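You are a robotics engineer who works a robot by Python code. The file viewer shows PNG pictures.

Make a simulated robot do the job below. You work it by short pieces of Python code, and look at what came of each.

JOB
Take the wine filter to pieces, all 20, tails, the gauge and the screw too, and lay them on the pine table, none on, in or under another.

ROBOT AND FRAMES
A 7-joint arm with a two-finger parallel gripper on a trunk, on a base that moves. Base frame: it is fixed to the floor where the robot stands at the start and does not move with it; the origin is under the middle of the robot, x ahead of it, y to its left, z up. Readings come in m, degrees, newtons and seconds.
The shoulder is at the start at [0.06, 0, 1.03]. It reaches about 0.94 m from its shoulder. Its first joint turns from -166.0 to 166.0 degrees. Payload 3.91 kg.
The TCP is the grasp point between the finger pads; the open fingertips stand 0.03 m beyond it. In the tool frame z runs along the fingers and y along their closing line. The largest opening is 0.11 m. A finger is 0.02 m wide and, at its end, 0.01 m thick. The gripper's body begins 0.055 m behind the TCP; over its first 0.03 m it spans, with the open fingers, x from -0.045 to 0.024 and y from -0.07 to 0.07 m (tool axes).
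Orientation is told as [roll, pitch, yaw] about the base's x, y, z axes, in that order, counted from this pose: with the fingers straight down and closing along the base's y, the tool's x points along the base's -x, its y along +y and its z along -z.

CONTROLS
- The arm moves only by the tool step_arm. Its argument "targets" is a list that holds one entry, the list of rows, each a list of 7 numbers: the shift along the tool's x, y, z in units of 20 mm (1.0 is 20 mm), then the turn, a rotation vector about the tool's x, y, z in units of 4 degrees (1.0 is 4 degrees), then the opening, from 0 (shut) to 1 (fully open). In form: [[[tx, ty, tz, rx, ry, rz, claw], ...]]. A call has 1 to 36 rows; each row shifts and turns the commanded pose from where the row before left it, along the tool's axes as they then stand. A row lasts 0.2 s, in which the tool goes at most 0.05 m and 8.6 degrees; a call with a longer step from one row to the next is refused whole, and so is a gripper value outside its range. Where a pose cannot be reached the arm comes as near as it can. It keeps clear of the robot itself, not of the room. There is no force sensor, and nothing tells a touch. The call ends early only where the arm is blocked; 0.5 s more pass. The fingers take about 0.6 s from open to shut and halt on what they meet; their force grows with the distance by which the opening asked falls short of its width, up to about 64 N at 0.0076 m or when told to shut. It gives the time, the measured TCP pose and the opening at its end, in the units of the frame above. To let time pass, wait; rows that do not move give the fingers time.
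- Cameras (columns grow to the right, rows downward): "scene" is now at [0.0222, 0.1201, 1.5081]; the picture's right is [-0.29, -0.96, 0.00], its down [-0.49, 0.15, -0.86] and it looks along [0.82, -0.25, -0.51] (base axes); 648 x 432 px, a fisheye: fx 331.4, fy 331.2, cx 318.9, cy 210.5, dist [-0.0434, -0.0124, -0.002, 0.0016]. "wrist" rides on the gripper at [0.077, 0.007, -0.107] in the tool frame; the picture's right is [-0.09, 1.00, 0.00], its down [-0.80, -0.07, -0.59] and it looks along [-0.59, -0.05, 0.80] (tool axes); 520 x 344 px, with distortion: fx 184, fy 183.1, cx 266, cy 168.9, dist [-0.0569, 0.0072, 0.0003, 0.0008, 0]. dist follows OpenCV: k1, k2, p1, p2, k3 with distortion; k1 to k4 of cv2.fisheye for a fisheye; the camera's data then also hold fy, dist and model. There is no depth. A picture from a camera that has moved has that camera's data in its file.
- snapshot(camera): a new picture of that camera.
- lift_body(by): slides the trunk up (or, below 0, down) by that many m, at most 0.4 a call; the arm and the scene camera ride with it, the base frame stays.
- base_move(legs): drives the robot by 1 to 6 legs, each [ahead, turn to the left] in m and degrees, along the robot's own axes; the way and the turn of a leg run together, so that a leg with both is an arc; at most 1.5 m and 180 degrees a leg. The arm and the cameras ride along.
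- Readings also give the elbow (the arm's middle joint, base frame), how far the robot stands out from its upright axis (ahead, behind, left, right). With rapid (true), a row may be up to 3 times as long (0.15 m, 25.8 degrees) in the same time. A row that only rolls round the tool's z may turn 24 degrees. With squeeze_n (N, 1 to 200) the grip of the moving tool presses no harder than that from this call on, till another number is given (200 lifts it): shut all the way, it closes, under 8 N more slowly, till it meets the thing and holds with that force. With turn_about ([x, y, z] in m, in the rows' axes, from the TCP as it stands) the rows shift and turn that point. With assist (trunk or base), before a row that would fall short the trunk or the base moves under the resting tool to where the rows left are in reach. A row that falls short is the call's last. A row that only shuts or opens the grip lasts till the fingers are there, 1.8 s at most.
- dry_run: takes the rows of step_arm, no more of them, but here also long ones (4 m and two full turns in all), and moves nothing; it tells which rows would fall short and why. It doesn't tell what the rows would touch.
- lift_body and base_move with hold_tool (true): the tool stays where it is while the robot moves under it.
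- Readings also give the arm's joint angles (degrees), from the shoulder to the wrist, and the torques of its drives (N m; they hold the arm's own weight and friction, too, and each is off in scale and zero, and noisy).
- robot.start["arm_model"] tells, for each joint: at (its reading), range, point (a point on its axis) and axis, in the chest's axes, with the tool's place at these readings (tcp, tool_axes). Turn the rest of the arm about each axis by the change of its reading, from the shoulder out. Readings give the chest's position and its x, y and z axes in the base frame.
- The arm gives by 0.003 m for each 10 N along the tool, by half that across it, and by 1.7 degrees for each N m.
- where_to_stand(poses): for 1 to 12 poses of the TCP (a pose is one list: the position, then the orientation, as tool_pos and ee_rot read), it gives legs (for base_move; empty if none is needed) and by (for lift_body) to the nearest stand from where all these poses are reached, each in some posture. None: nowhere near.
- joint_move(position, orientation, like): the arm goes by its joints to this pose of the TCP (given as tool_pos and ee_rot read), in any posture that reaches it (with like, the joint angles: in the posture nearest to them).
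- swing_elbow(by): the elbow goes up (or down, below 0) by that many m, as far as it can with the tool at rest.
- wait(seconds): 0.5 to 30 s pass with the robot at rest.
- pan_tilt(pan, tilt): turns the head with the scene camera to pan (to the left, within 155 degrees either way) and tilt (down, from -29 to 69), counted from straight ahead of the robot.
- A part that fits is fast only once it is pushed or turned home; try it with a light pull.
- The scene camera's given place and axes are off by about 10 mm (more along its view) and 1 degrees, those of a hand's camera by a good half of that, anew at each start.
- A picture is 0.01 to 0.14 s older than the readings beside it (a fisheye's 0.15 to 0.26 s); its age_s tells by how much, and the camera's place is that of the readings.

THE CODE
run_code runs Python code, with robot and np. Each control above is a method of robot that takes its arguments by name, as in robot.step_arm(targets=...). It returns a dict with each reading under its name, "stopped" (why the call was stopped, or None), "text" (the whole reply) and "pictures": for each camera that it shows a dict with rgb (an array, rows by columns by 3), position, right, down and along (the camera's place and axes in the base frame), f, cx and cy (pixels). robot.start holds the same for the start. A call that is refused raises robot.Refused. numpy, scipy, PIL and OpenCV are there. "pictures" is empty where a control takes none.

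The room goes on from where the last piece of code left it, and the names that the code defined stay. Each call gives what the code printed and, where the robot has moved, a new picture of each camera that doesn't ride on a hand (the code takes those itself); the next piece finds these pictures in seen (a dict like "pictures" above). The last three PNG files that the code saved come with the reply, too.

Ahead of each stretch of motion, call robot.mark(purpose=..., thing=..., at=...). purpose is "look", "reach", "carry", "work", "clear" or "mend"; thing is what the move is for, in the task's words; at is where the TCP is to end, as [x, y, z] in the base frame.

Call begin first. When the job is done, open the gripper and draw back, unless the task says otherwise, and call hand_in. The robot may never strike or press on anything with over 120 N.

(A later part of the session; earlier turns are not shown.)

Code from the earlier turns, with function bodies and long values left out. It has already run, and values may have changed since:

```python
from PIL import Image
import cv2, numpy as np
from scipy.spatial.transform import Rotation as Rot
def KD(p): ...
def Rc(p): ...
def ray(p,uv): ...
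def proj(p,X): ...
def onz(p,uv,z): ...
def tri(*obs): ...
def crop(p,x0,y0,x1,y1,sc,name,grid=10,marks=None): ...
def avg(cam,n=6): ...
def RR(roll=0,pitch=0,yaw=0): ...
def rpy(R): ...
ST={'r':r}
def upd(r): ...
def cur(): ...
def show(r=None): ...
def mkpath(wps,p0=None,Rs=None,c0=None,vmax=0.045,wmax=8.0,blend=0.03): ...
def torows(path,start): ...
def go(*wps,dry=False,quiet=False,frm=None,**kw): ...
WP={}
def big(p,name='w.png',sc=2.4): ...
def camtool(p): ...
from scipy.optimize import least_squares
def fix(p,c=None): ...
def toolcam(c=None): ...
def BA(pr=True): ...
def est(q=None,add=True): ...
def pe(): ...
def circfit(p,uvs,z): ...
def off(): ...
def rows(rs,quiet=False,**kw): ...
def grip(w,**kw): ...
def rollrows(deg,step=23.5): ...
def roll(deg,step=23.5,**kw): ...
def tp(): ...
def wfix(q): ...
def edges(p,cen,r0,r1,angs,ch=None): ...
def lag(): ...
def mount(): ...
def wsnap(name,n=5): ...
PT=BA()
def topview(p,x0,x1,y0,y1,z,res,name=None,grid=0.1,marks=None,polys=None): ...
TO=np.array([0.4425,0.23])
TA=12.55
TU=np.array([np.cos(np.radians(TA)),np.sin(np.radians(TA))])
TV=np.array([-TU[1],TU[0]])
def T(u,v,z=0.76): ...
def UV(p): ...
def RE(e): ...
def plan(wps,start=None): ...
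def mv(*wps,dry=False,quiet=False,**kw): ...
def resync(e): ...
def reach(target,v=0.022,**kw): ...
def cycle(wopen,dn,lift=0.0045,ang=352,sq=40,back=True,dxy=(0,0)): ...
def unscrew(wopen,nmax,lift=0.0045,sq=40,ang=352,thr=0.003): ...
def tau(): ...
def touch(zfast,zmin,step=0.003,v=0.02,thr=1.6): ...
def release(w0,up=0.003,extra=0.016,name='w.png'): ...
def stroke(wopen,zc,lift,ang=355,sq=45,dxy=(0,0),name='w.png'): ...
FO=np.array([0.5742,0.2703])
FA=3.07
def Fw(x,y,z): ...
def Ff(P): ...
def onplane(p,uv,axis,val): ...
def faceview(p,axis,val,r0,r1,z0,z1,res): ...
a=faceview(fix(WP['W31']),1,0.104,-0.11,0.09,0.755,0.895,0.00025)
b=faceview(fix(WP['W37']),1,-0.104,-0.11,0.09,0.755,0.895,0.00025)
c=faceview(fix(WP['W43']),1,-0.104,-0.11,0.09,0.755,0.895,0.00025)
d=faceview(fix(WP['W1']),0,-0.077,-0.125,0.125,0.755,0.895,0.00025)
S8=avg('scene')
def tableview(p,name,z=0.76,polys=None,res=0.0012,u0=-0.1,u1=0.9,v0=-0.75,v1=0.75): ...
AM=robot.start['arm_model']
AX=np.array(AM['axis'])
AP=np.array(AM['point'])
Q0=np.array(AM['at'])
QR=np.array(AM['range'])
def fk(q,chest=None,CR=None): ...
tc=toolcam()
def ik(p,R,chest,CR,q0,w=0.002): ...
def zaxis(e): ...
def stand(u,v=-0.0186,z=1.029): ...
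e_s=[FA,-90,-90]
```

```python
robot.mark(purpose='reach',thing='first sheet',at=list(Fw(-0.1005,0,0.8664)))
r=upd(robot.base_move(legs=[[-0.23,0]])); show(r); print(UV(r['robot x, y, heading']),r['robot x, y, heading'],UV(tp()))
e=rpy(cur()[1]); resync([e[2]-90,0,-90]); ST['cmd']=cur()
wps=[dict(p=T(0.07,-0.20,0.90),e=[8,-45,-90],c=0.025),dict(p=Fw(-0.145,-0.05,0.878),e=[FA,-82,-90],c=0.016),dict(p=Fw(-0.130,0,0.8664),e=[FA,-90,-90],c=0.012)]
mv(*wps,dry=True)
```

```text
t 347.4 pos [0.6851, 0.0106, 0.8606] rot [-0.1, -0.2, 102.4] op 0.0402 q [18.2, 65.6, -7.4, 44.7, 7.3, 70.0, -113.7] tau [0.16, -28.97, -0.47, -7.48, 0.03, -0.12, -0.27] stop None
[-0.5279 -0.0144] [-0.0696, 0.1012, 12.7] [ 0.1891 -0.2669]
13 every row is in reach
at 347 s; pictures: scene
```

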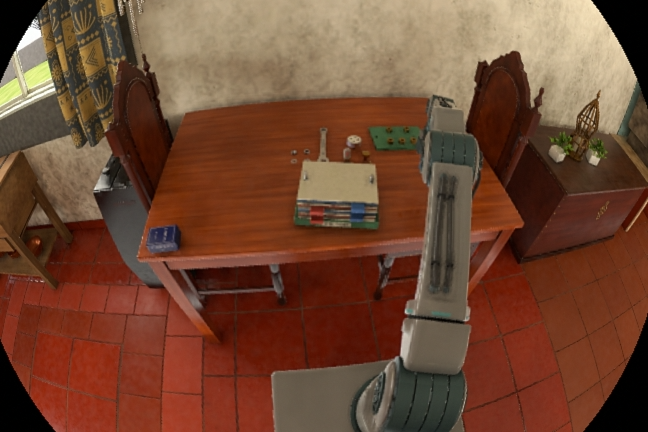

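```python
def pose_tip(u,v,z,th,spin,yaw=TA):
    e=[yaw,-90+th,spin]; return T(u,v,z)-0.03*zaxis(e),e
for ub,slots in ((-0.32,[(0.33,0.49),(0.40,0.265),(0.40,-0.49)]),(-0.528,[(0.21,0.265),(0.03,0.265),(0.22,-0.485),(0.22,-0.255)])):
  ch,CR=stand(ub)
  for u,v in slots:
    for spin in (-90,90):
        out=[]
        for th,z in ((0,0.9),(18,0.808),(38,0.772)):
            p,e=pose_tip(u,v,z,th,spin); q,err=ik(p,RE(e),ch,CR,np.array([-np.degrees(np.arctan2(v,u-ub-0.25)),65,0,90,0,-60,spin*1.0]),w=0.01); out.append((q.round(0),round(err,1)))
        print(ub,u,v,spin,*[str(a)+' '+str(b) for a,b in out])
```

```text
-0.32 0.33 0.49 -90 [ -48.   68.   13.   73.   54.  -74. -129.] 0.0 [ -44.   72.   19.   69.   61.  -64. -136.] 0.0 [ -35.   74.   34.   64.   73.  -57. -157.] 0.0
-0.32 0.33 0.49 90 [-48.  68.  13.  72.  54. -74.  51.] 0.0 [-44.  72.  19.  69.  61. -64.  44.] 0.0 [-35.  74.  34.  64.  73. -57.  23.] 0.0
-0.32 0.4 0.265 -90 [ -33.   57.    2.  100.   35.  -71. -104.] 0.0 [ -32.   60.    1.   97.   40.  -54. -106.] 0.0 [-48.  61. -25.  91.  46. -16. -95.] 0.0
-0.32 0.4 0.265 90 [-33.  57.   2. 100.  35. -71.  76.] 0.0 [-32.  60.   1.  97.  40. -54.  74.] 0.0 [-48.  61. -25.  91.  46. -16.  85.] 0.0
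-0.32 0.4 -0.49 -90 [ 42.  69. -11.  68. -50. -68. -51.] 0.0 [ 38.  74. -18.  64. -59. -57. -42.] 0.0 [ 29.  77. -36.  57. -73. -52. -15.] 0.0
-0.32 0.4 -0.49 90 [ 42.  70. -11.  68. -50. -68. 129.] 0.0 [ 38.  74. -18.  64. -59. -57. 138.] 0.0 [ 29.  77. -36.  57. -73. -52. 165.] 0.0
-0.528 0.21 0.265 -90 [ -31.   58.    2.   97.   35.  -69. -105.] 0.0 [ -31.   61.    1.   93.   40.  -52. -108.] 0.0 [-51.  65. -32.  88.  38. -11. -84.] 0.0
-0.528 0.21 0.265 90 [-31.  58.   2.  97.  35. -69.  75.] 0.0 [-31.  61.   1.  93.  40. -52.  72.] 0.0 [-51.  65. -32.  88.  38. -11.  96.] 0.0
-0.528 0.03 0.265 -90 [-46.  50.   2. 124.  47. -87. -95.] 0.0 [-44.  53.   3. 122.  47. -70. -95.] 0.0 [ -44.   49.   -2.  119.   50.  -42. -101.] 0.0
-0.528 0.03 0.265 90 [-46.  50.   2. 124.  47. -87.  85.] 0.0 [-44.  53.   3. 122.  47. -70.  85.] 0.0 [-44.  49.  -2. 119.  50. -42.  79.] 0.0
-0.528 0.22 -0.485 -90 [ 40.  72. -11.  63. -49. -65. -49.] 0.0 [ 36.  76. -19.  58. -58. -54. -38.] 0.0 [ 28.  81. -39.  49. -72. -51.  -9.] 0.0
-0.528 0.22 -0.485 90 [ 40.  72. -11.  63. -49. -65. 131.] 0.0 [ 36.  76. -19.  58. -58. -54. 142.] 0.0 [ 34.  77. -23.  50. -86. -44. 169.] 0.1
-0.528 0.22 -0.255 -90 [ 28.  57.   1. 100. -30. -69. -79.] 0.0 [ 28.  60.   2.  97. -33. -51. -78.] 0.0 [ 40.  61.  21.  91. -36. -17. -88.] 0.0
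-0.528 0.22 -0.255 90 [ 28.  57.   1. 100. -30. -69. 101.] 0.0 [ 28.  60.   2.  97. -33. -51. 102.] 0.0 [ 40.  61.  21.  91. -36. -17.  92.] 0.0
at 347 s; pictures: none, as the robot has not moved
```

```python
A=fix(WP['W41']); print(Ff(onz(A,[(308,42),(338,40),(333.5,90),(307,92)],0.8644)))
A=fix(WP['W21']); print(Ff(onz(A,[(202.5,98.5),(220,114),(226,71),(244,88)],0.8644)))
A=fix(WP['W41']); print('sheet edge',Ff(onz(A,[(308.5,30),(307,100),(304.5,150)],0.8684)),'head edge',Ff(onz(A,[(300.3,30),(300,100)],0.8824)))
wps=[dict(p=Fw(-0.10,-0.205,0.905),e=[7,-45,-90],c=0.025),dict(p=Fw(-0.152,-0.10,0.885),e=[FA,-76,-90],c=0.016),dict(p=Fw(-0.15,0,0.8664),e=[FA,-90,-90],c=0.012),dict(p=Fw(-0.122,0,0.8664),v=0.02)]
r=mv(*wps,dry=True)
if 'every row' in r['text']:
    mv(*wps); A=wsnap('W44'); big(A)
```

```text
[[-0.0773 -0.0688  0.8644]
 [-0.0982 -0.0685  0.8644]
 [-0.0986 -0.0345  0.8644]
 [-0.0776 -0.0346  0.8644]]
[[-0.0987 -0.0695  0.8644]
 [-0.0778 -0.0694  0.8644]
 [-0.0985 -0.0355  0.8644]
 [-0.078  -0.0346  0.8644]]
sheet edge [[-0.0766 -0.0757  0.8684]
 [-0.077  -0.0294  0.8684]
 [-0.0763  0.0166  0.8684]] head edge [[-0.0691 -0.0758  0.8824]
 [-0.0693 -0.0338  0.8824]]
15 would fall short: row 9, 10, 11, 12 (row 9: joint 4 at its end (1 is at the shoulder); short by 0.019 m and 5.0 degrees; another posture of the arm reaches the last pose; with assist the robot looks for a place from which the rows are in reach)
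at 347 s; pictures: scene
```

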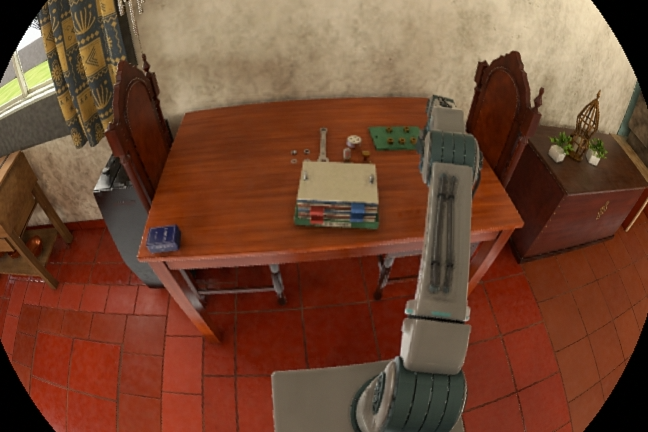

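```python
wps=[dict(p=Fw(-0.075,-0.215,0.90),e=[7,-50,-90],c=0.025),dict(p=Fw(-0.118,-0.11,0.897),e=[FA,-84,-90],c=0.014),dict(p=Fw(-0.122,-0.012,0.892),e=[FA,-90,-90],c=0.012),dict(p=Fw(-0.122,0,0.8664),v=0.014)]
r=mv(*wps,dry=True)
if 'every row' in r['text']:
    mv(*wps); A=wsnap('W44'); big(A)
```

```text
17 every row is in reach
t 351.2 pos [0.451, 0.2641, 0.8679] rot [-89.9, -0.3, 93.2] op 0.0128 q [31.5, 73.9, 46.1, 137.8, -4.7, -110.9, -135.5] tau [0.35, -19.32, 6.32, 1.36, -0.67, -0.87, -0.29] stop None
   cmd [0.4524 0.2638 0.8664] err mm [-1.4  0.3  1.5]
at 351 s; pictures: scene, w.png
```

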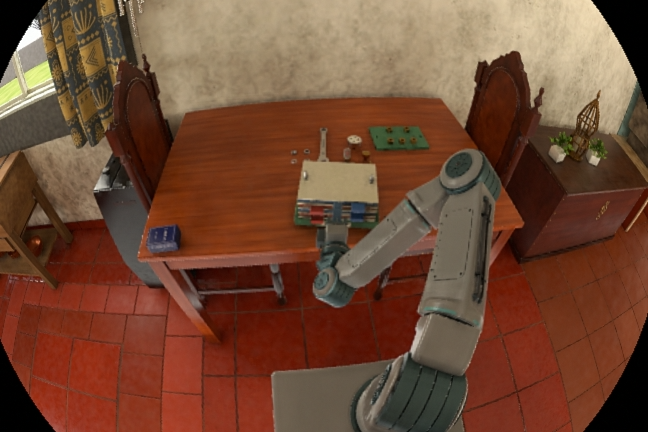

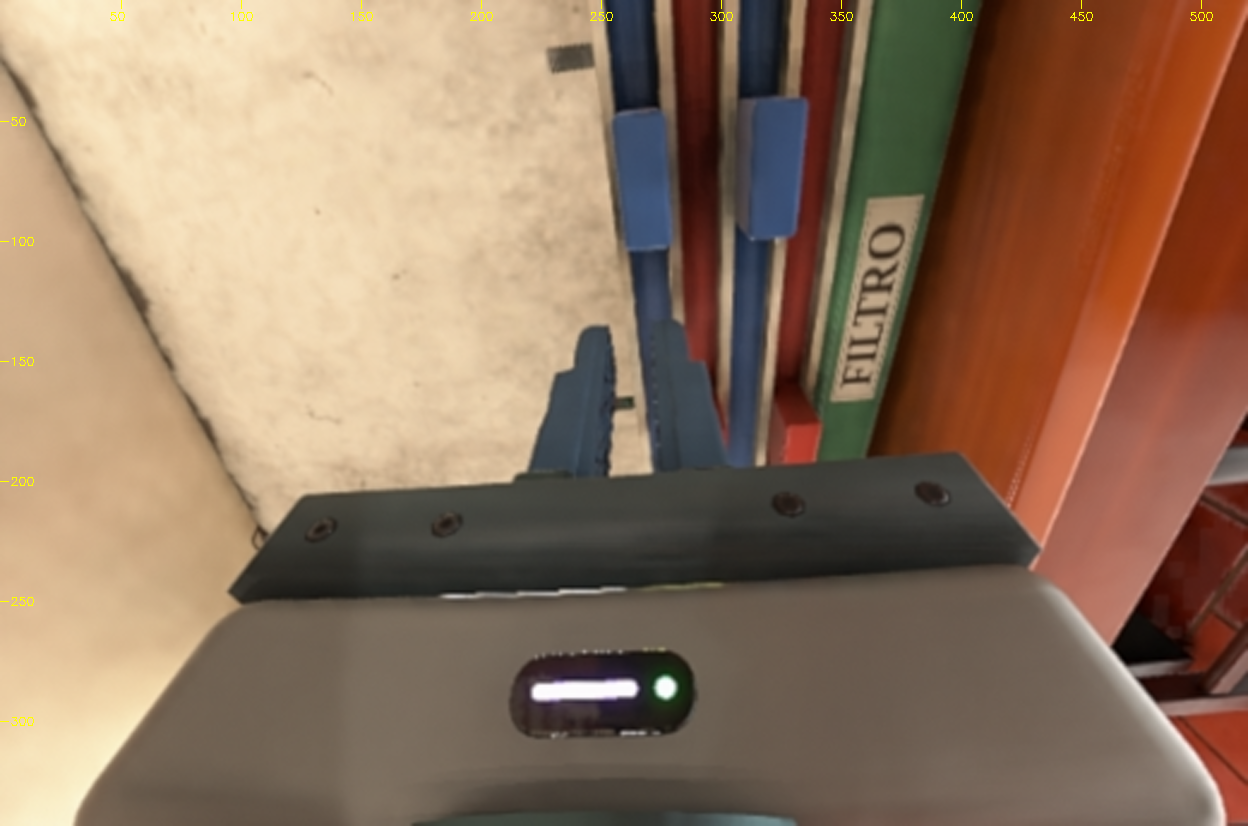

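```python
def prof(A,v,u0,u1):
    from scipy.ndimage import map_coordinates
    us=np.arange(u0,u1,0.25); g=A['rgb'].astype(float); 
    return us,np.stack([map_coordinates(g[...,k],[np.full_like(us,v),us],order=3) for k in range(3)],1)
Image.fromarray(faceview(A,0,-0.0765,-0.11,0.06,0.76,0.90,0.00015)).save('a.png')
crop(A,225,85,355,205,8,'w.png')
print(Ff(A['position']),Ff(tp()))
```

```text
[-0.2276 -0.0717  0.8587] [-0.1234  0.0004  0.8679]
at 351 s; pictures: a.png, w.png
```

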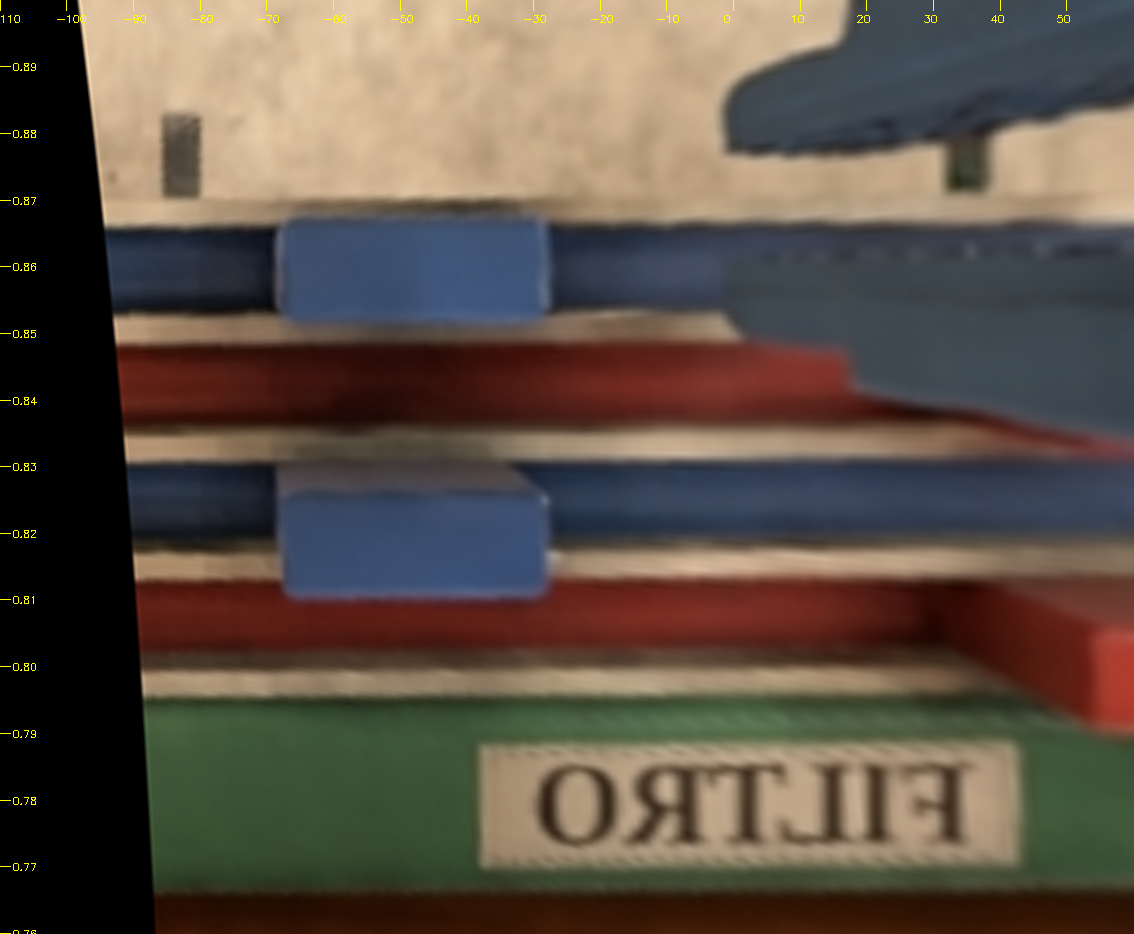

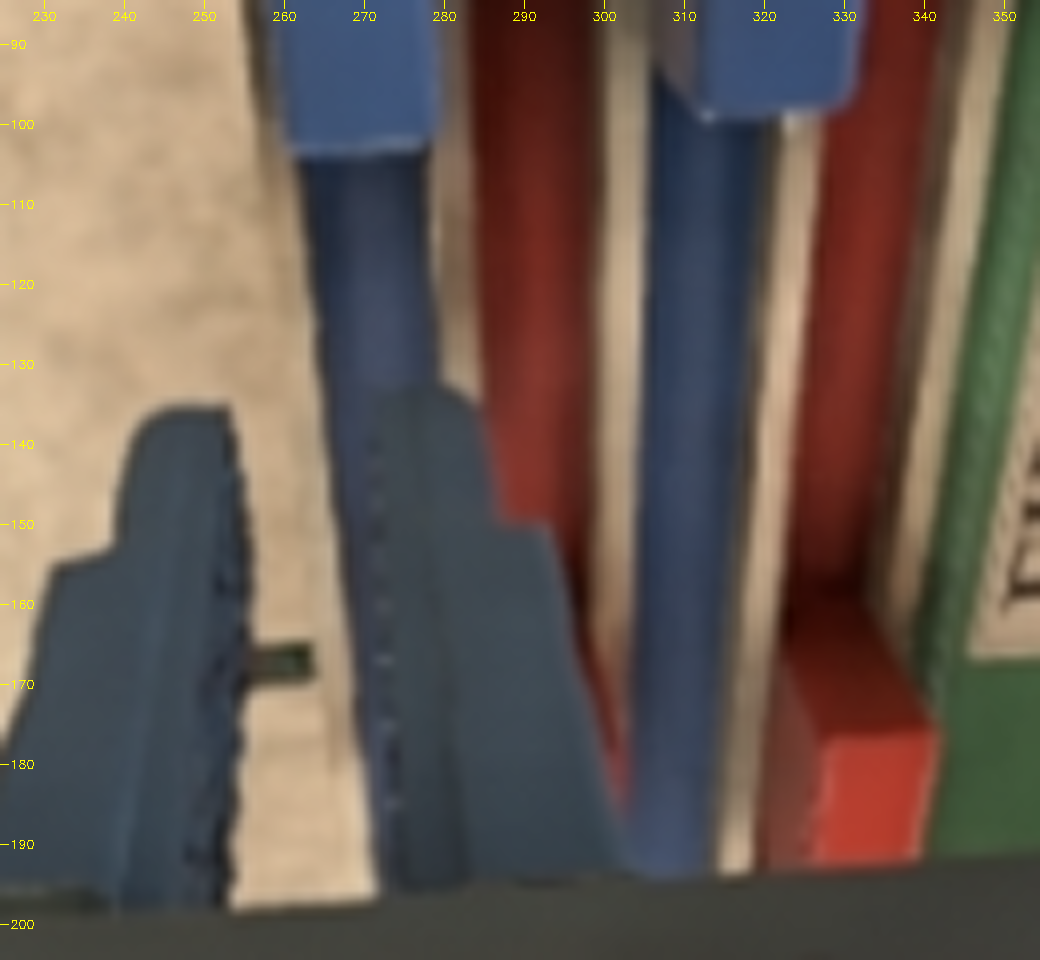

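```python
FX=Fw(1,0,0)-Fw(0,0,0); FY=Fw(0,1,0)-Fw(0,0,0); UZ=np.array([0,0,1.])
mv(dict(d=FX*0.008+UZ*0.0012,c=0.0086,cnow=True,n=2),dict(d=FX*0.0105,v=0.005))
print(Ff(tp()))
A=wsnap('W45'); crop(A,225,85,355,205,8,'w.png')
Image.fromarray(faceview(A,0,-0.0765,-0.07,0.05,0.82,0.90,0.0001)).save('a.png')
```

```text
t 352.5 pos [0.4705, 0.2649, 0.8671] rot [-89.9, -0.3, 93.2] op 0.0087 q [32.2, 73.4, 46.6, 135.2, -4.6, -107.5, -135.6] tau [0.77, -19.68, 5.95, 1.17, -0.84, -0.93, -0.28] stop None
   cmd [0.4708 0.2648 0.8676] err mm [-0.3  0.1 -0.5]
[-0.1038  0.0002  0.8671]
at 353 s; pictures: scene, w.png, a.png
```

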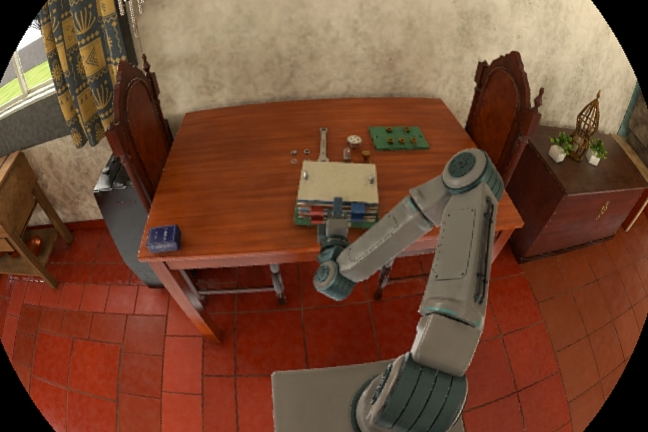

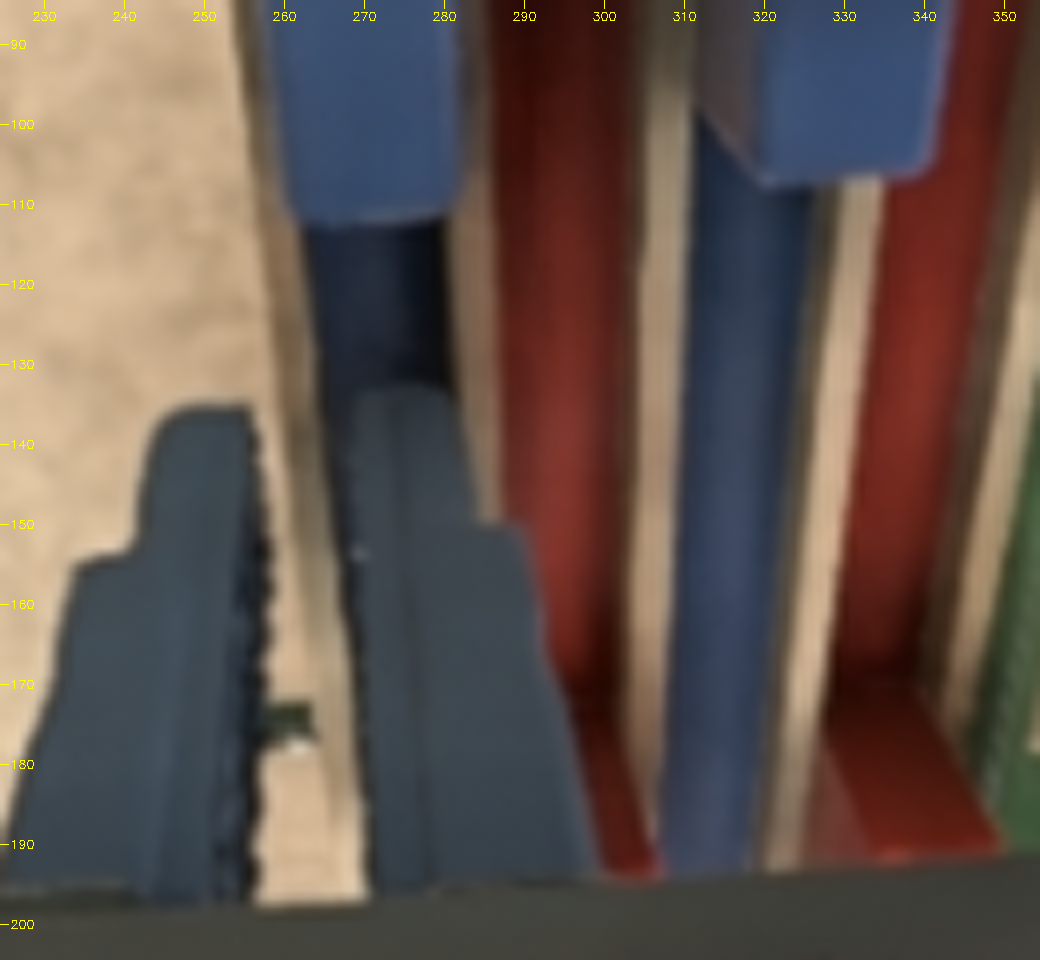

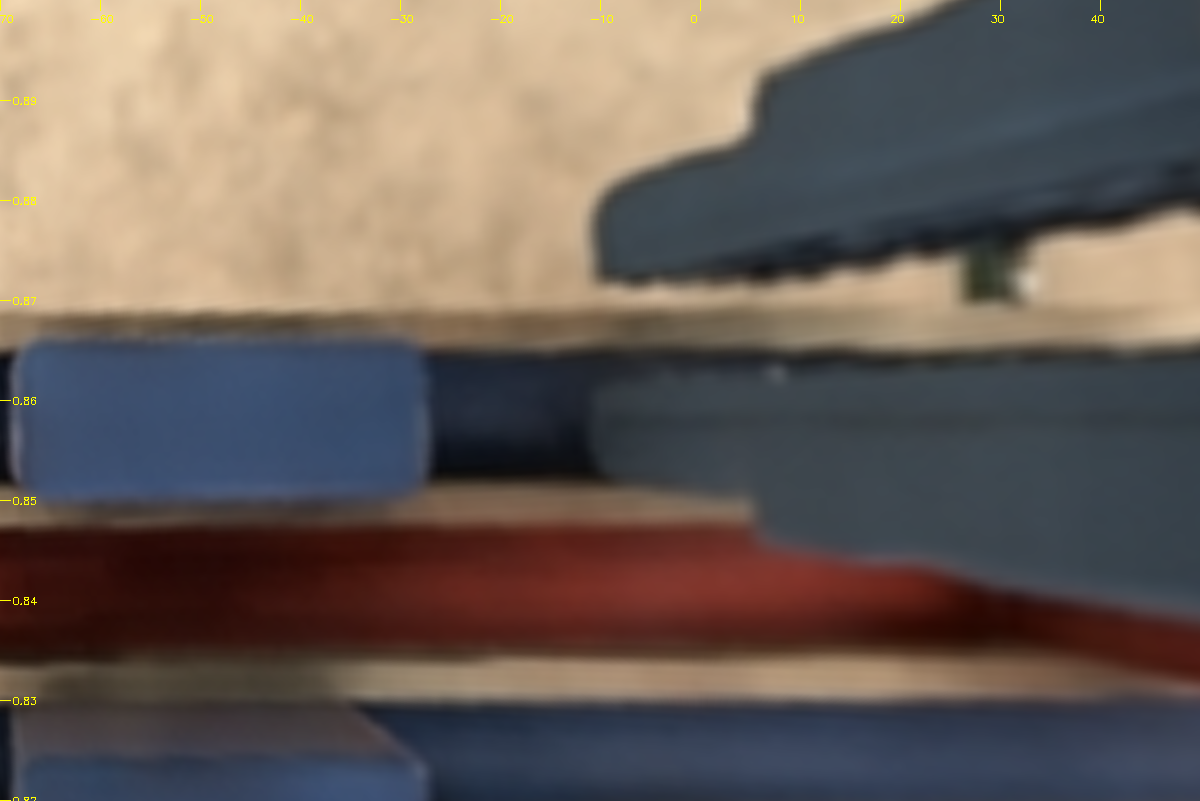

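```python
mv(dict(d=FX*0.003+UZ*0.0006)); print(Ff(tp()))
mv(dict(d=FX*0.002)); print(Ff(tp()))
```

```text
t 353.0 pos [0.4729, 0.2643, 0.8679] rot [-89.9, -0.3, 93.2] op 0.0087 q [32.3, 73.2, 46.7, 134.8, -4.4, -107.0, -135.5] tau [0.31, -19.48, 6.38, 0.72, -0.72, -0.91, -0.26] stop None
   cmd [0.4738 0.2649 0.8682] err mm [-0.9 -0.6 -0.3]
[-0.1015 -0.0006  0.8679]
t 353.6 pos [0.4742, 0.2654, 0.8698] rot [-89.9, -0.3, 93.2] op 0.0087 q [32.4, 73.0, 46.8, 134.7, -4.2, -106.6, -135.5] tau [0.39, -19.59, 6.54, 0.84, -0.69, -0.93, -0.34] stop None
   cmd [0.4758 0.265  0.8682] err mm [-1.6  0.4  1.6]
[-0.1001  0.0005  0.8698]
at 354 s; pictures: scene
```

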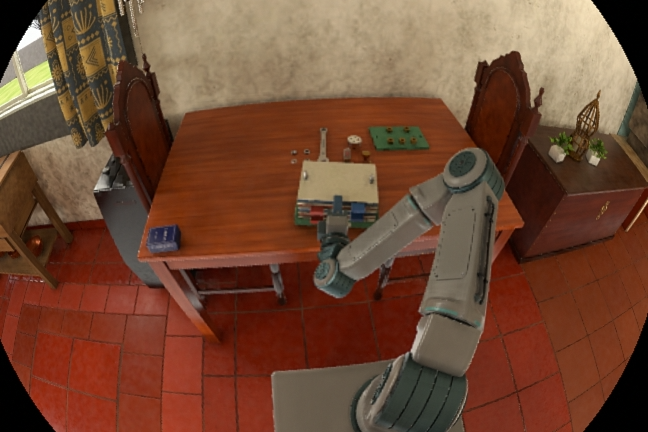

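```python
B=wsnap('W46')
grip(0)
robot.mark(purpose='carry',thing='first sheet',at=list(T(0.30,0.49,0.82)))
mv(dict(d=UZ*0.010-FX*0.0003,v=0.004))
A=wsnap('W47'); crop(A,205,0,355,205,5,'w.png'); crop(B,205,0,355,205,5,'w0.png')
```

```text
t 354.2 pos [0.4743, 0.2654, 0.8697] rot [-89.9, -0.3, 93.2] op 0.0025 q [32.4, 73.0, 46.8, 134.7, -4.2, -106.7, -135.5] tau [-0.03, -19.27, 6.35, 0.59, -0.75, -0.98, -0.27] stop None
t 355.2 pos [0.4749, 0.265, 0.8786] rot [-89.8, -0.4, 93.2] op 0.0025 q [33.2, 72.3, 48.2, 135.3, -3.6, -106.1, -136.2] tau [0.05, -19.8, 6.16, 0.71, -0.94, -0.99, -0.33] stop None
   cmd [0.4755 0.265  0.8782] err mm [-0.6 -0.   0.4]
at 355 s; pictures: scene, w.png, w0.png
```

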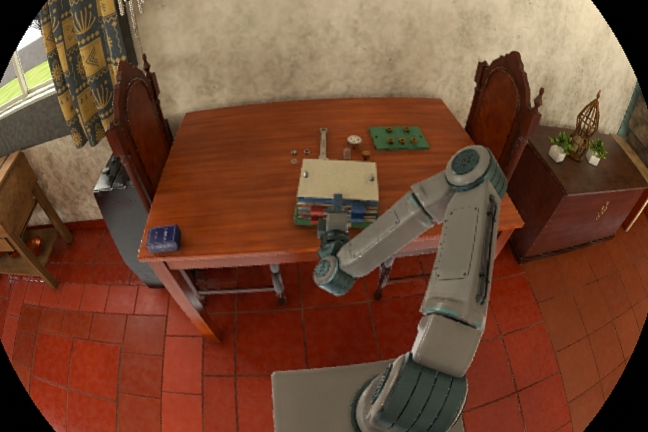

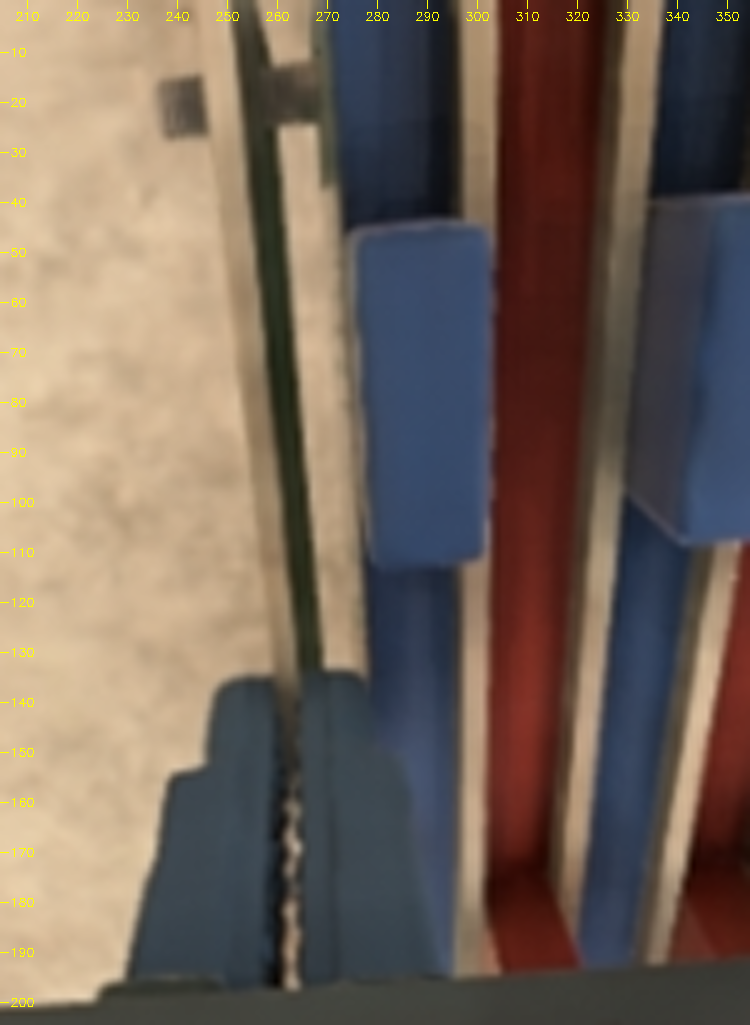

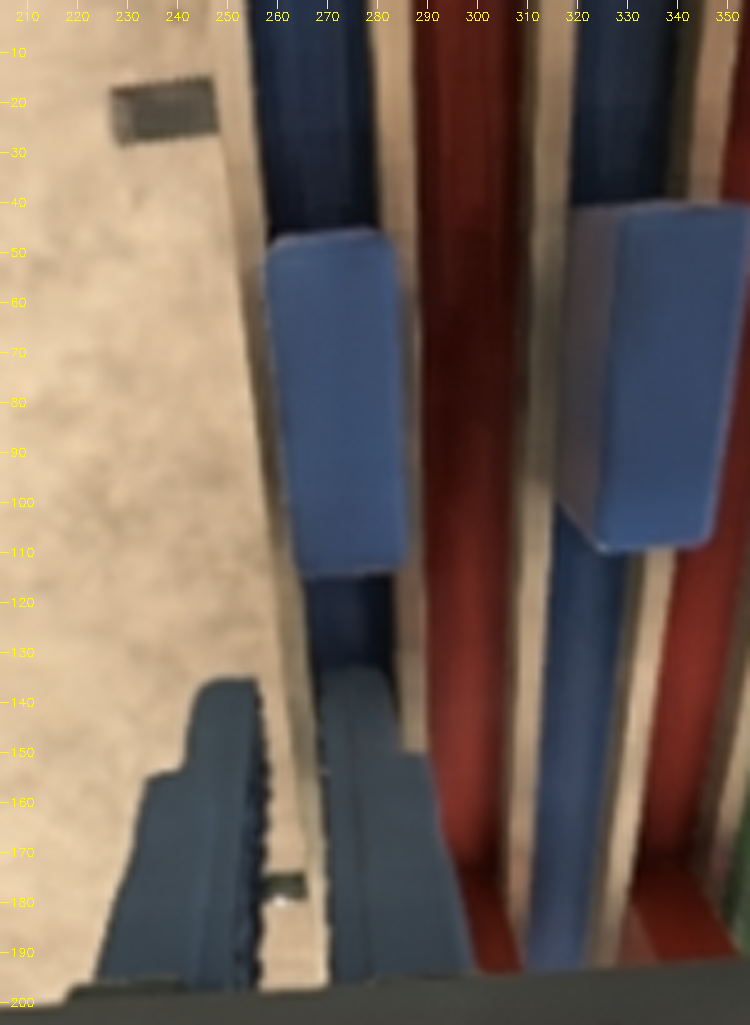

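```python
mv(dict(d=UZ*0.025,v=0.006),dict(d=UZ*0.018+FX*0.002,v=0.018))
A=wsnap('W48'); crop(A,205,0,355,205,4,'w.png')
S9=avg('scene'); WP['S9']=S9
crop(S8,60,70,200,300,4,'s8.png',grid=20); crop(S9,90,40,200,260,4,'s9.png',grid=20)
```

```text
t 356.9 pos [0.4772, 0.265, 0.9205] rot [-89.9, -0.3, 93.2] op 0.0025 q [35.7, 66.1, 53.6, 138.1, 1.8, -103.2, -136.9] tau [0.08, -18.45, 6.34, -0.56, -0.95, -1.04, -0.26] stop None
   cmd [0.4775 0.2651 0.9212] err mm [-0.3 -0.1 -0.7]
at 357 s; pictures: scene, w.png, s8.png, s9.png
```

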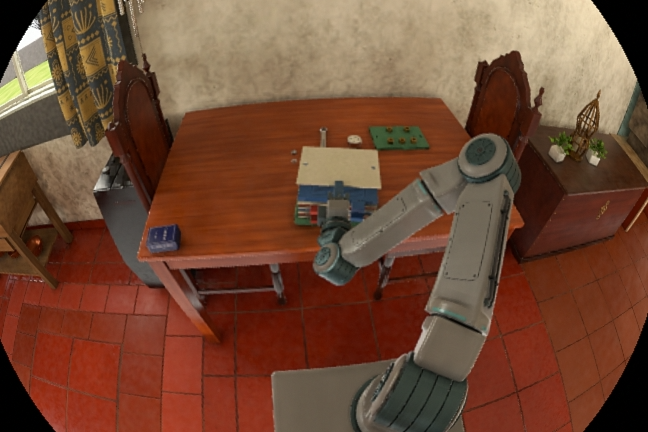

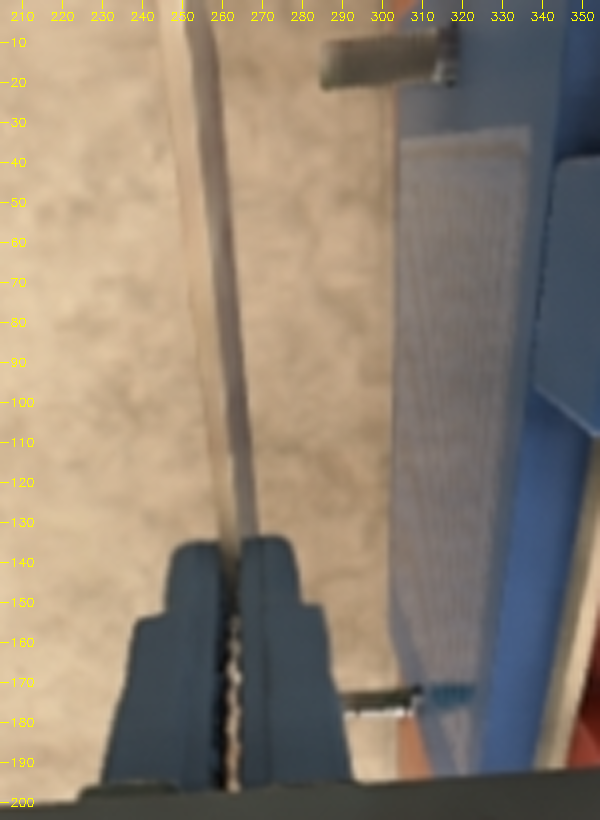

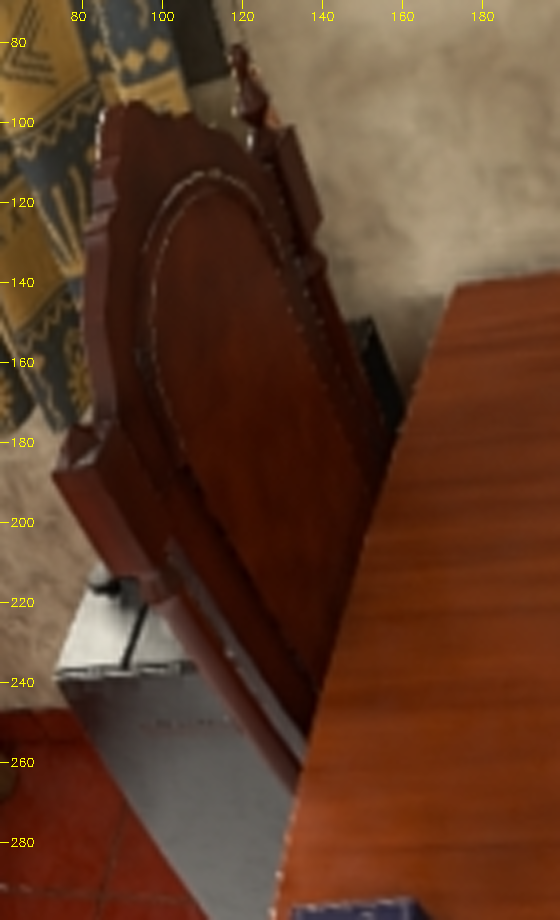

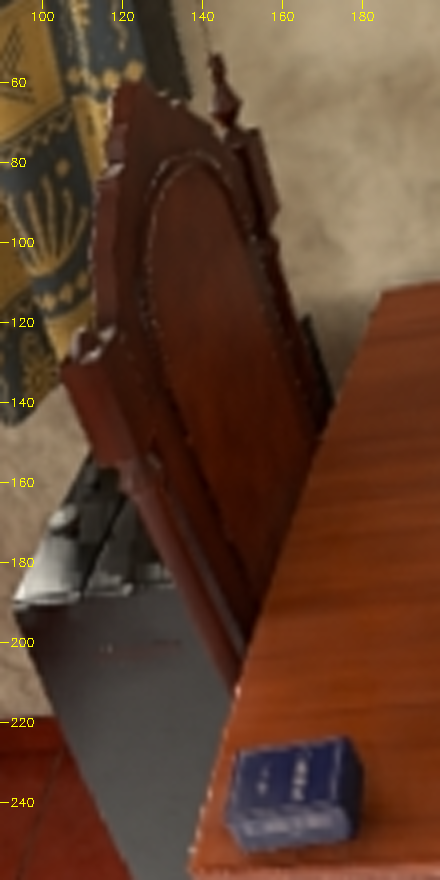

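```python
for a,b in (((119,82),(143.5,54)),((97,215),(121,157)),((139,135),(157,99))):
    X,e_=tri((fix(S8),a),(fix(S9),b)); print(UV(X),X[2],e_)
TUv=np.r_[TU,0]; TVv=np.r_[TV,0]
def tippose(u,v,z,th,yaw=TA,spin=-90):
    e=[yaw,-90+th,spin]; return dict(p=T(u,v,z)-0.03*zaxis(e),e=e)
wps=[dict(**tippose(0.095,0.2,0.935,2,yaw=8),v=0.04),dict(**tippose(0.12,0.44,0.915,8),v=0.04)]
r=mv(*wps,dry=True)
if 'every row' in r['text']:
    mv(*wps)
    r=upd(robot.base_move(legs=[[0.205,0]])); show(r); print(UV(r['robot x, y, heading']),r['robot x, y, heading'],UV(tp()))
```

```text
[0.5795 0.6414] 1.1562321651921024 [0.0006, 0.0006]
[0.226  0.6492] 0.9575810490436875 [0.0023, 0.0023]
[0.5493 0.6172] 0.97099544414753 [0.0033, 0.0033]
11 every row is in reach
t 359.6 pos [0.4329, 0.6798, 0.9196] rot [-82.2, -0.1, 102.6] op 0.0025 q [-16.6, 76.9, 61.2, 86.5, 26.2, -91.5, -152.4] tau [-0.01, -26.39, 8.59, -2.7, -1.06, -0.73, -0.34] stop None
   cmd [0.435  0.6791 0.9192] err mm [-2.1  0.7  0.4]
t 361.4 pos [0.6336, 0.7268, 0.9188] rot [-82.0, 0.0, 102.7] op 0.0025 q [-16.5, 76.8, 61.3, 86.7, 26.3, -91.3, -152.5] tau [0.1, -25.78, 8.08, -2.99, -1.17, -0.7, -0.3] stop None
[-0.3199 -0.0177] [0.1341, 0.1432, 12.6] [0.2945 0.4434]
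at 361 s; pictures: scene
```

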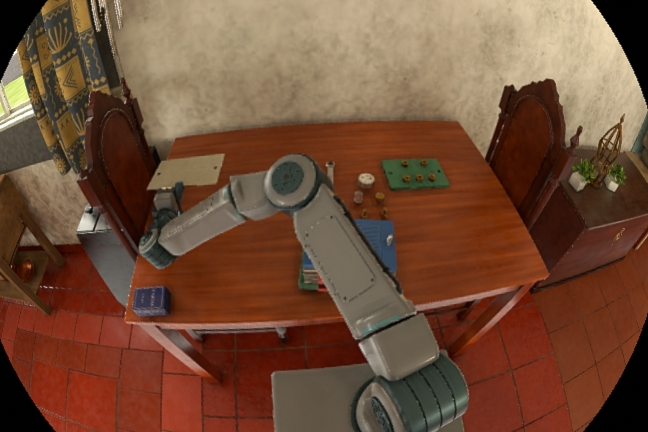

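```python
ST['cmd']=(cur()[0]+[0.001,-0.0005,0],RE([TA+0.1,-82,-90])); ST['e']=np.array([TA+0.1,-82,-90.])
SD=0.153; OVL=0.0065; ZT=0.760
def layplan(un,v,yaw=TA,th0=20,th1=42,droop=1.0):
    ph0=th0+droop; ufar=un+SD
    uG=ufar-(SD-OVL)*np.cos(np.radians(ph0)); zG=ZT+(SD-OVL)*np.sin(np.radians(ph0))+0.002
    hover=tippose(uG,v,zG+0.025,th0,yaw); down=tippose(uG,v,zG,th0,yaw)
    zE1=ZT+0.002+OVL*np.sin(np.radians(th1))+0.0095*np.cos(np.radians(th1)); ph1=np.degrees(np.arcsin((zE1-ZT)/SD))
    st=[]
    for t in np.linspace(0,1,7):
        ph=np.radians(ph0-0.5+(ph1-ph0+0.5)*t); th=th0+(th1-th0)*t; w=0.012+0.010*t; a=np.radians(th)
        uE=ufar-SD*np.cos(ph); zE=ZT+SD*np.sin(ph)
        st.append(dict(**tippose(uE+OVL*np.cos(a)+w/2*np.sin(a),v,zE-OVL*np.sin(a)+w/2*np.cos(a),th,yaw),c=w,n=2 if t==0 else 1))
    out=[dict(d=-TUv*0.014,v=0.005),dict(d=-TUv*0.025+UZ*0.03,v=0.025)]
    return hover,down,st,out
hover,down,st,out=layplan(0.335,0.49)
mv(dict(**hover,v=0.03),dict(**down,v=0.009),*st,*out,dry=True)
ch=np.array(ST['r']['chest position']); CR=np.array(ST['r']['chest axes']).T; q=np.array(ST['r']['joint angles'])
for w in (hover,st[0],st[3],st[-1]):
    q,err=ik(w['p'],RE(w['e']),ch,CR,q,w=0.02); el=fk(q)[2][3]; print(q.round(0),round(err,2),UV(el).round(2),el[2].round(3))
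```

```text
19 every row is in reach
[ -23.   85.   64.   68.   33.  -80. -160.] 0.0 [0.07 0.16] 1.042
[ -24.   87.   63.   66.   32.  -79. -159.] 0.0 [0.07 0.17] 1.028
[ -22.   88.   67.   64.   41.  -75. -166.] 0.0 [0.08 0.16] 1.026
[ -27.   81.   53.   59.   66.  -63. -169.] 0.04 [0.06 0.18] 1.066
at 361 s; pictures: scene
```

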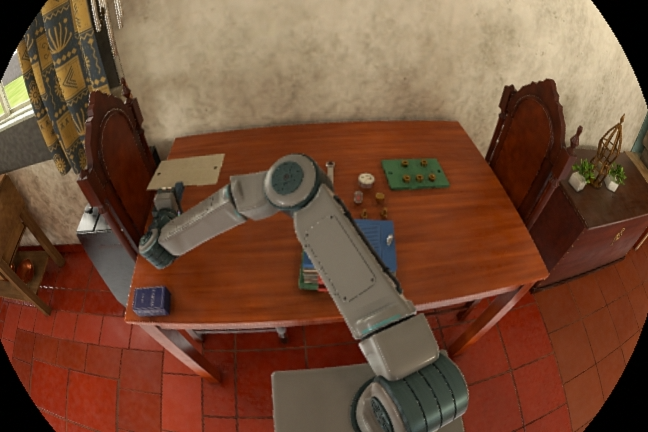

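```python
mv(dict(**hover,v=0.03))
print(ST['r']['elbow'],UV(tp()))
A=wsnap('W49'); big(A)
```

```text
t 362.5 pos [0.6501, 0.7773, 0.8499] rot [-70.2, -0.2, 102.8] op 0.0025 q [-23.1, 84.5, 62.8, 68.3, 33.4, -79.4, -159.3] tau [-0.58, -27.78, 7.84, -2.98, -1.06, -0.5, -0.34] stop None
   cmd [0.6513 0.7785 0.8498] err mm [-1.2 -1.2  0.1]
[0.4788, 0.4049, 1.0465] [0.3216 0.4891]
at 362 s; pictures: scene, w.png
```

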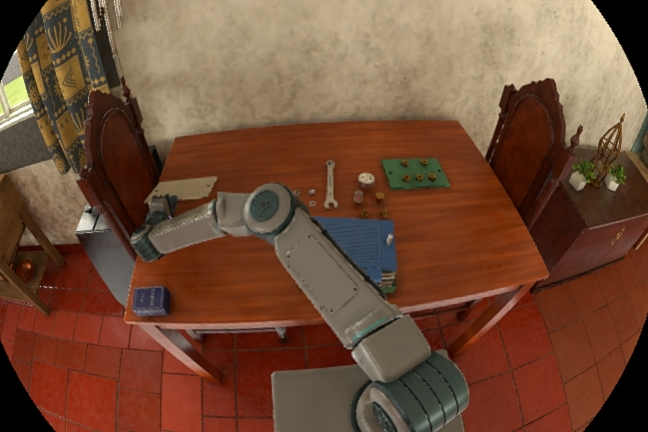

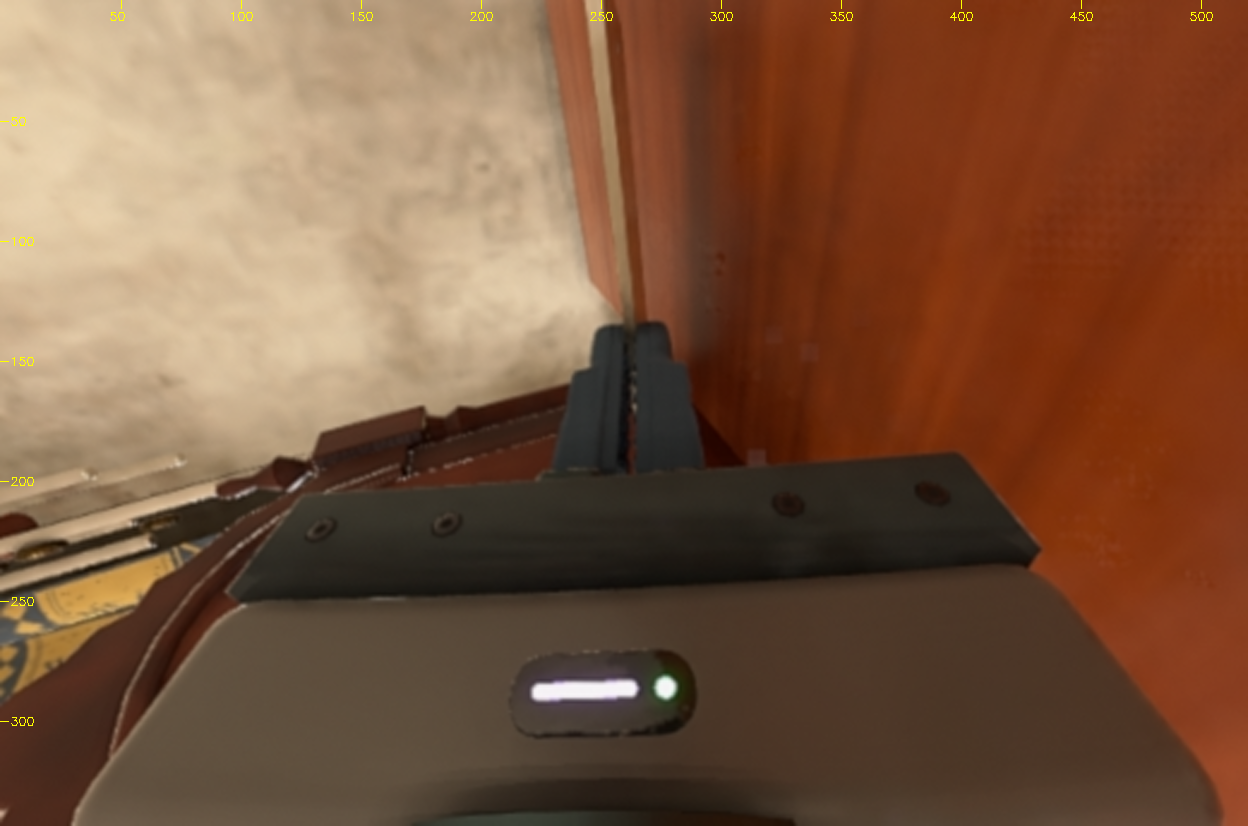

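```python
hover,down,st,out=layplan(0.335,0.49,droop=0.2)
mv(dict(**down,v=0.009),*st)
A=wsnap('W50'); big(A)
```

```text
t 365.4 pos [0.6503, 0.7776, 0.7977] rot [-48.0, 0.1, 102.6] op 0.0225 q [-23.7, 85.5, 64.6, 59.1, 56.3, -69.4, -172.6] tau [0.06, -28.0, 7.31, -2.85, -0.88, -0.2, -0.35] stop None
   cmd [0.6537 0.779  0.7973] err mm [-3.4 -1.4  0.4]
at 365 s; pictures: scene, w.png
```

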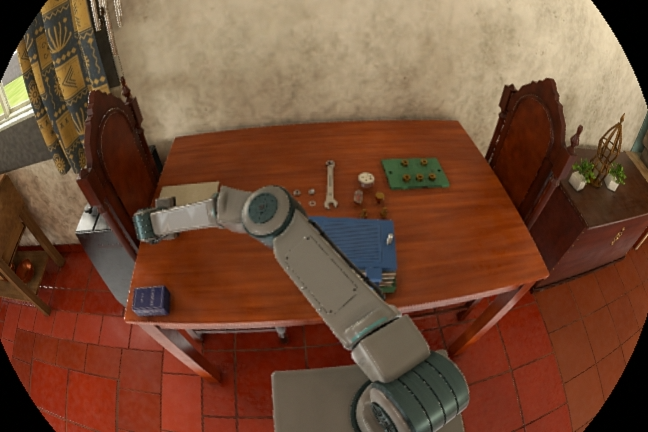

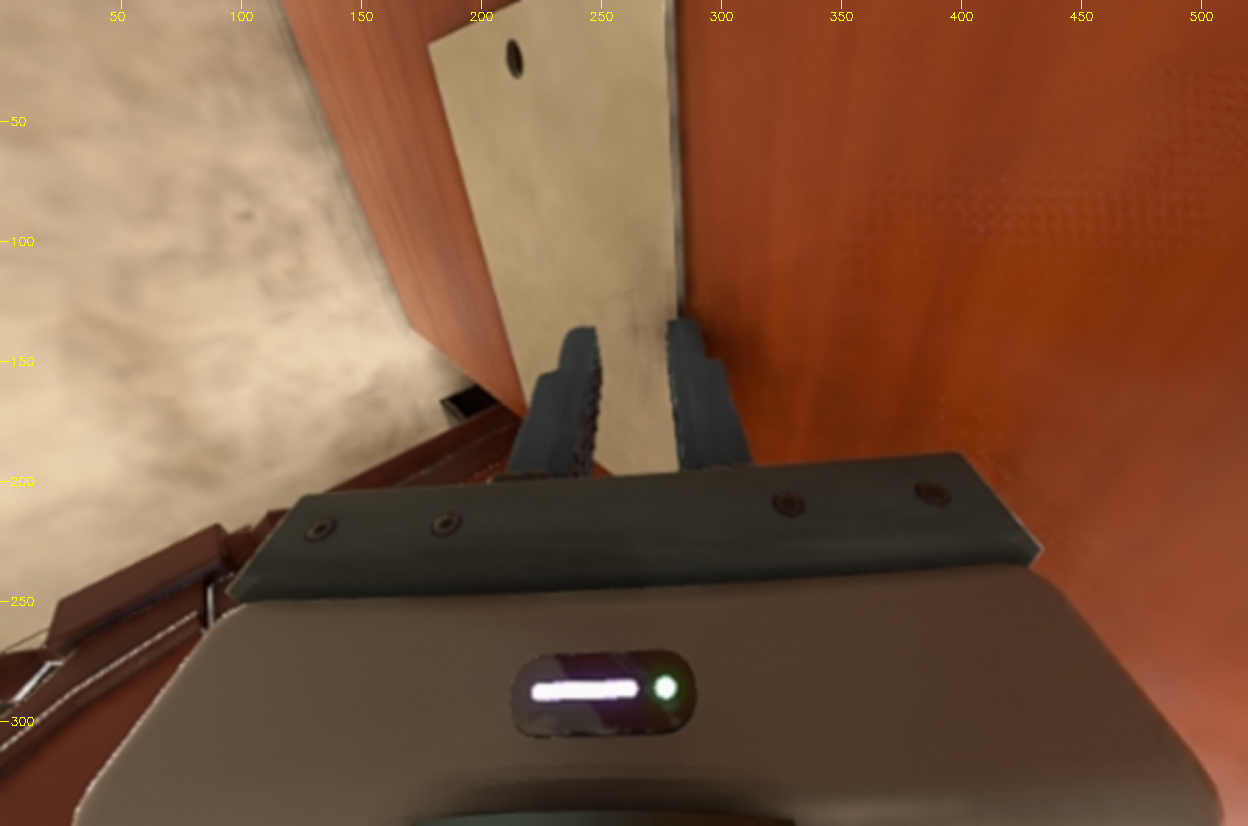

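```python
print([UV(x) for x in onz(A,[(282.5,20),(284,100),(178,18.5),(210,140),(213.7,24.3)],0.762)], UV(tp()+0.03*zaxis(ST['e'])))
robot.mark(purpose='clear',thing='first sheet',at=list(tp()-TUv*0.04+UZ*0.03))
mv(*out)
A=wsnap('W51'); big(A)
```

```text
[array([0.3327, 0.4078]), array([0.334 , 0.4553]), array([0.4906, 0.3861]), array([0.4966, 0.5392]), array([0.4144, 0.4008])] [0.3441 0.4894]
t 366.9 pos [0.6123, 0.7706, 0.8289] rot [-48.0, 0.2, 102.6] op 0.0225 q [-22.2, 80.9, 65.1, 69.3, 57.9, -74.6, -167.6] tau [-0.51, -26.84, 7.87, -2.8, -0.68, -0.33, -0.34] stop None
   cmd [0.6157 0.7705 0.8273] err mm [-3.4  0.1  1.6]
at 367 s; pictures: scene, w.png
```

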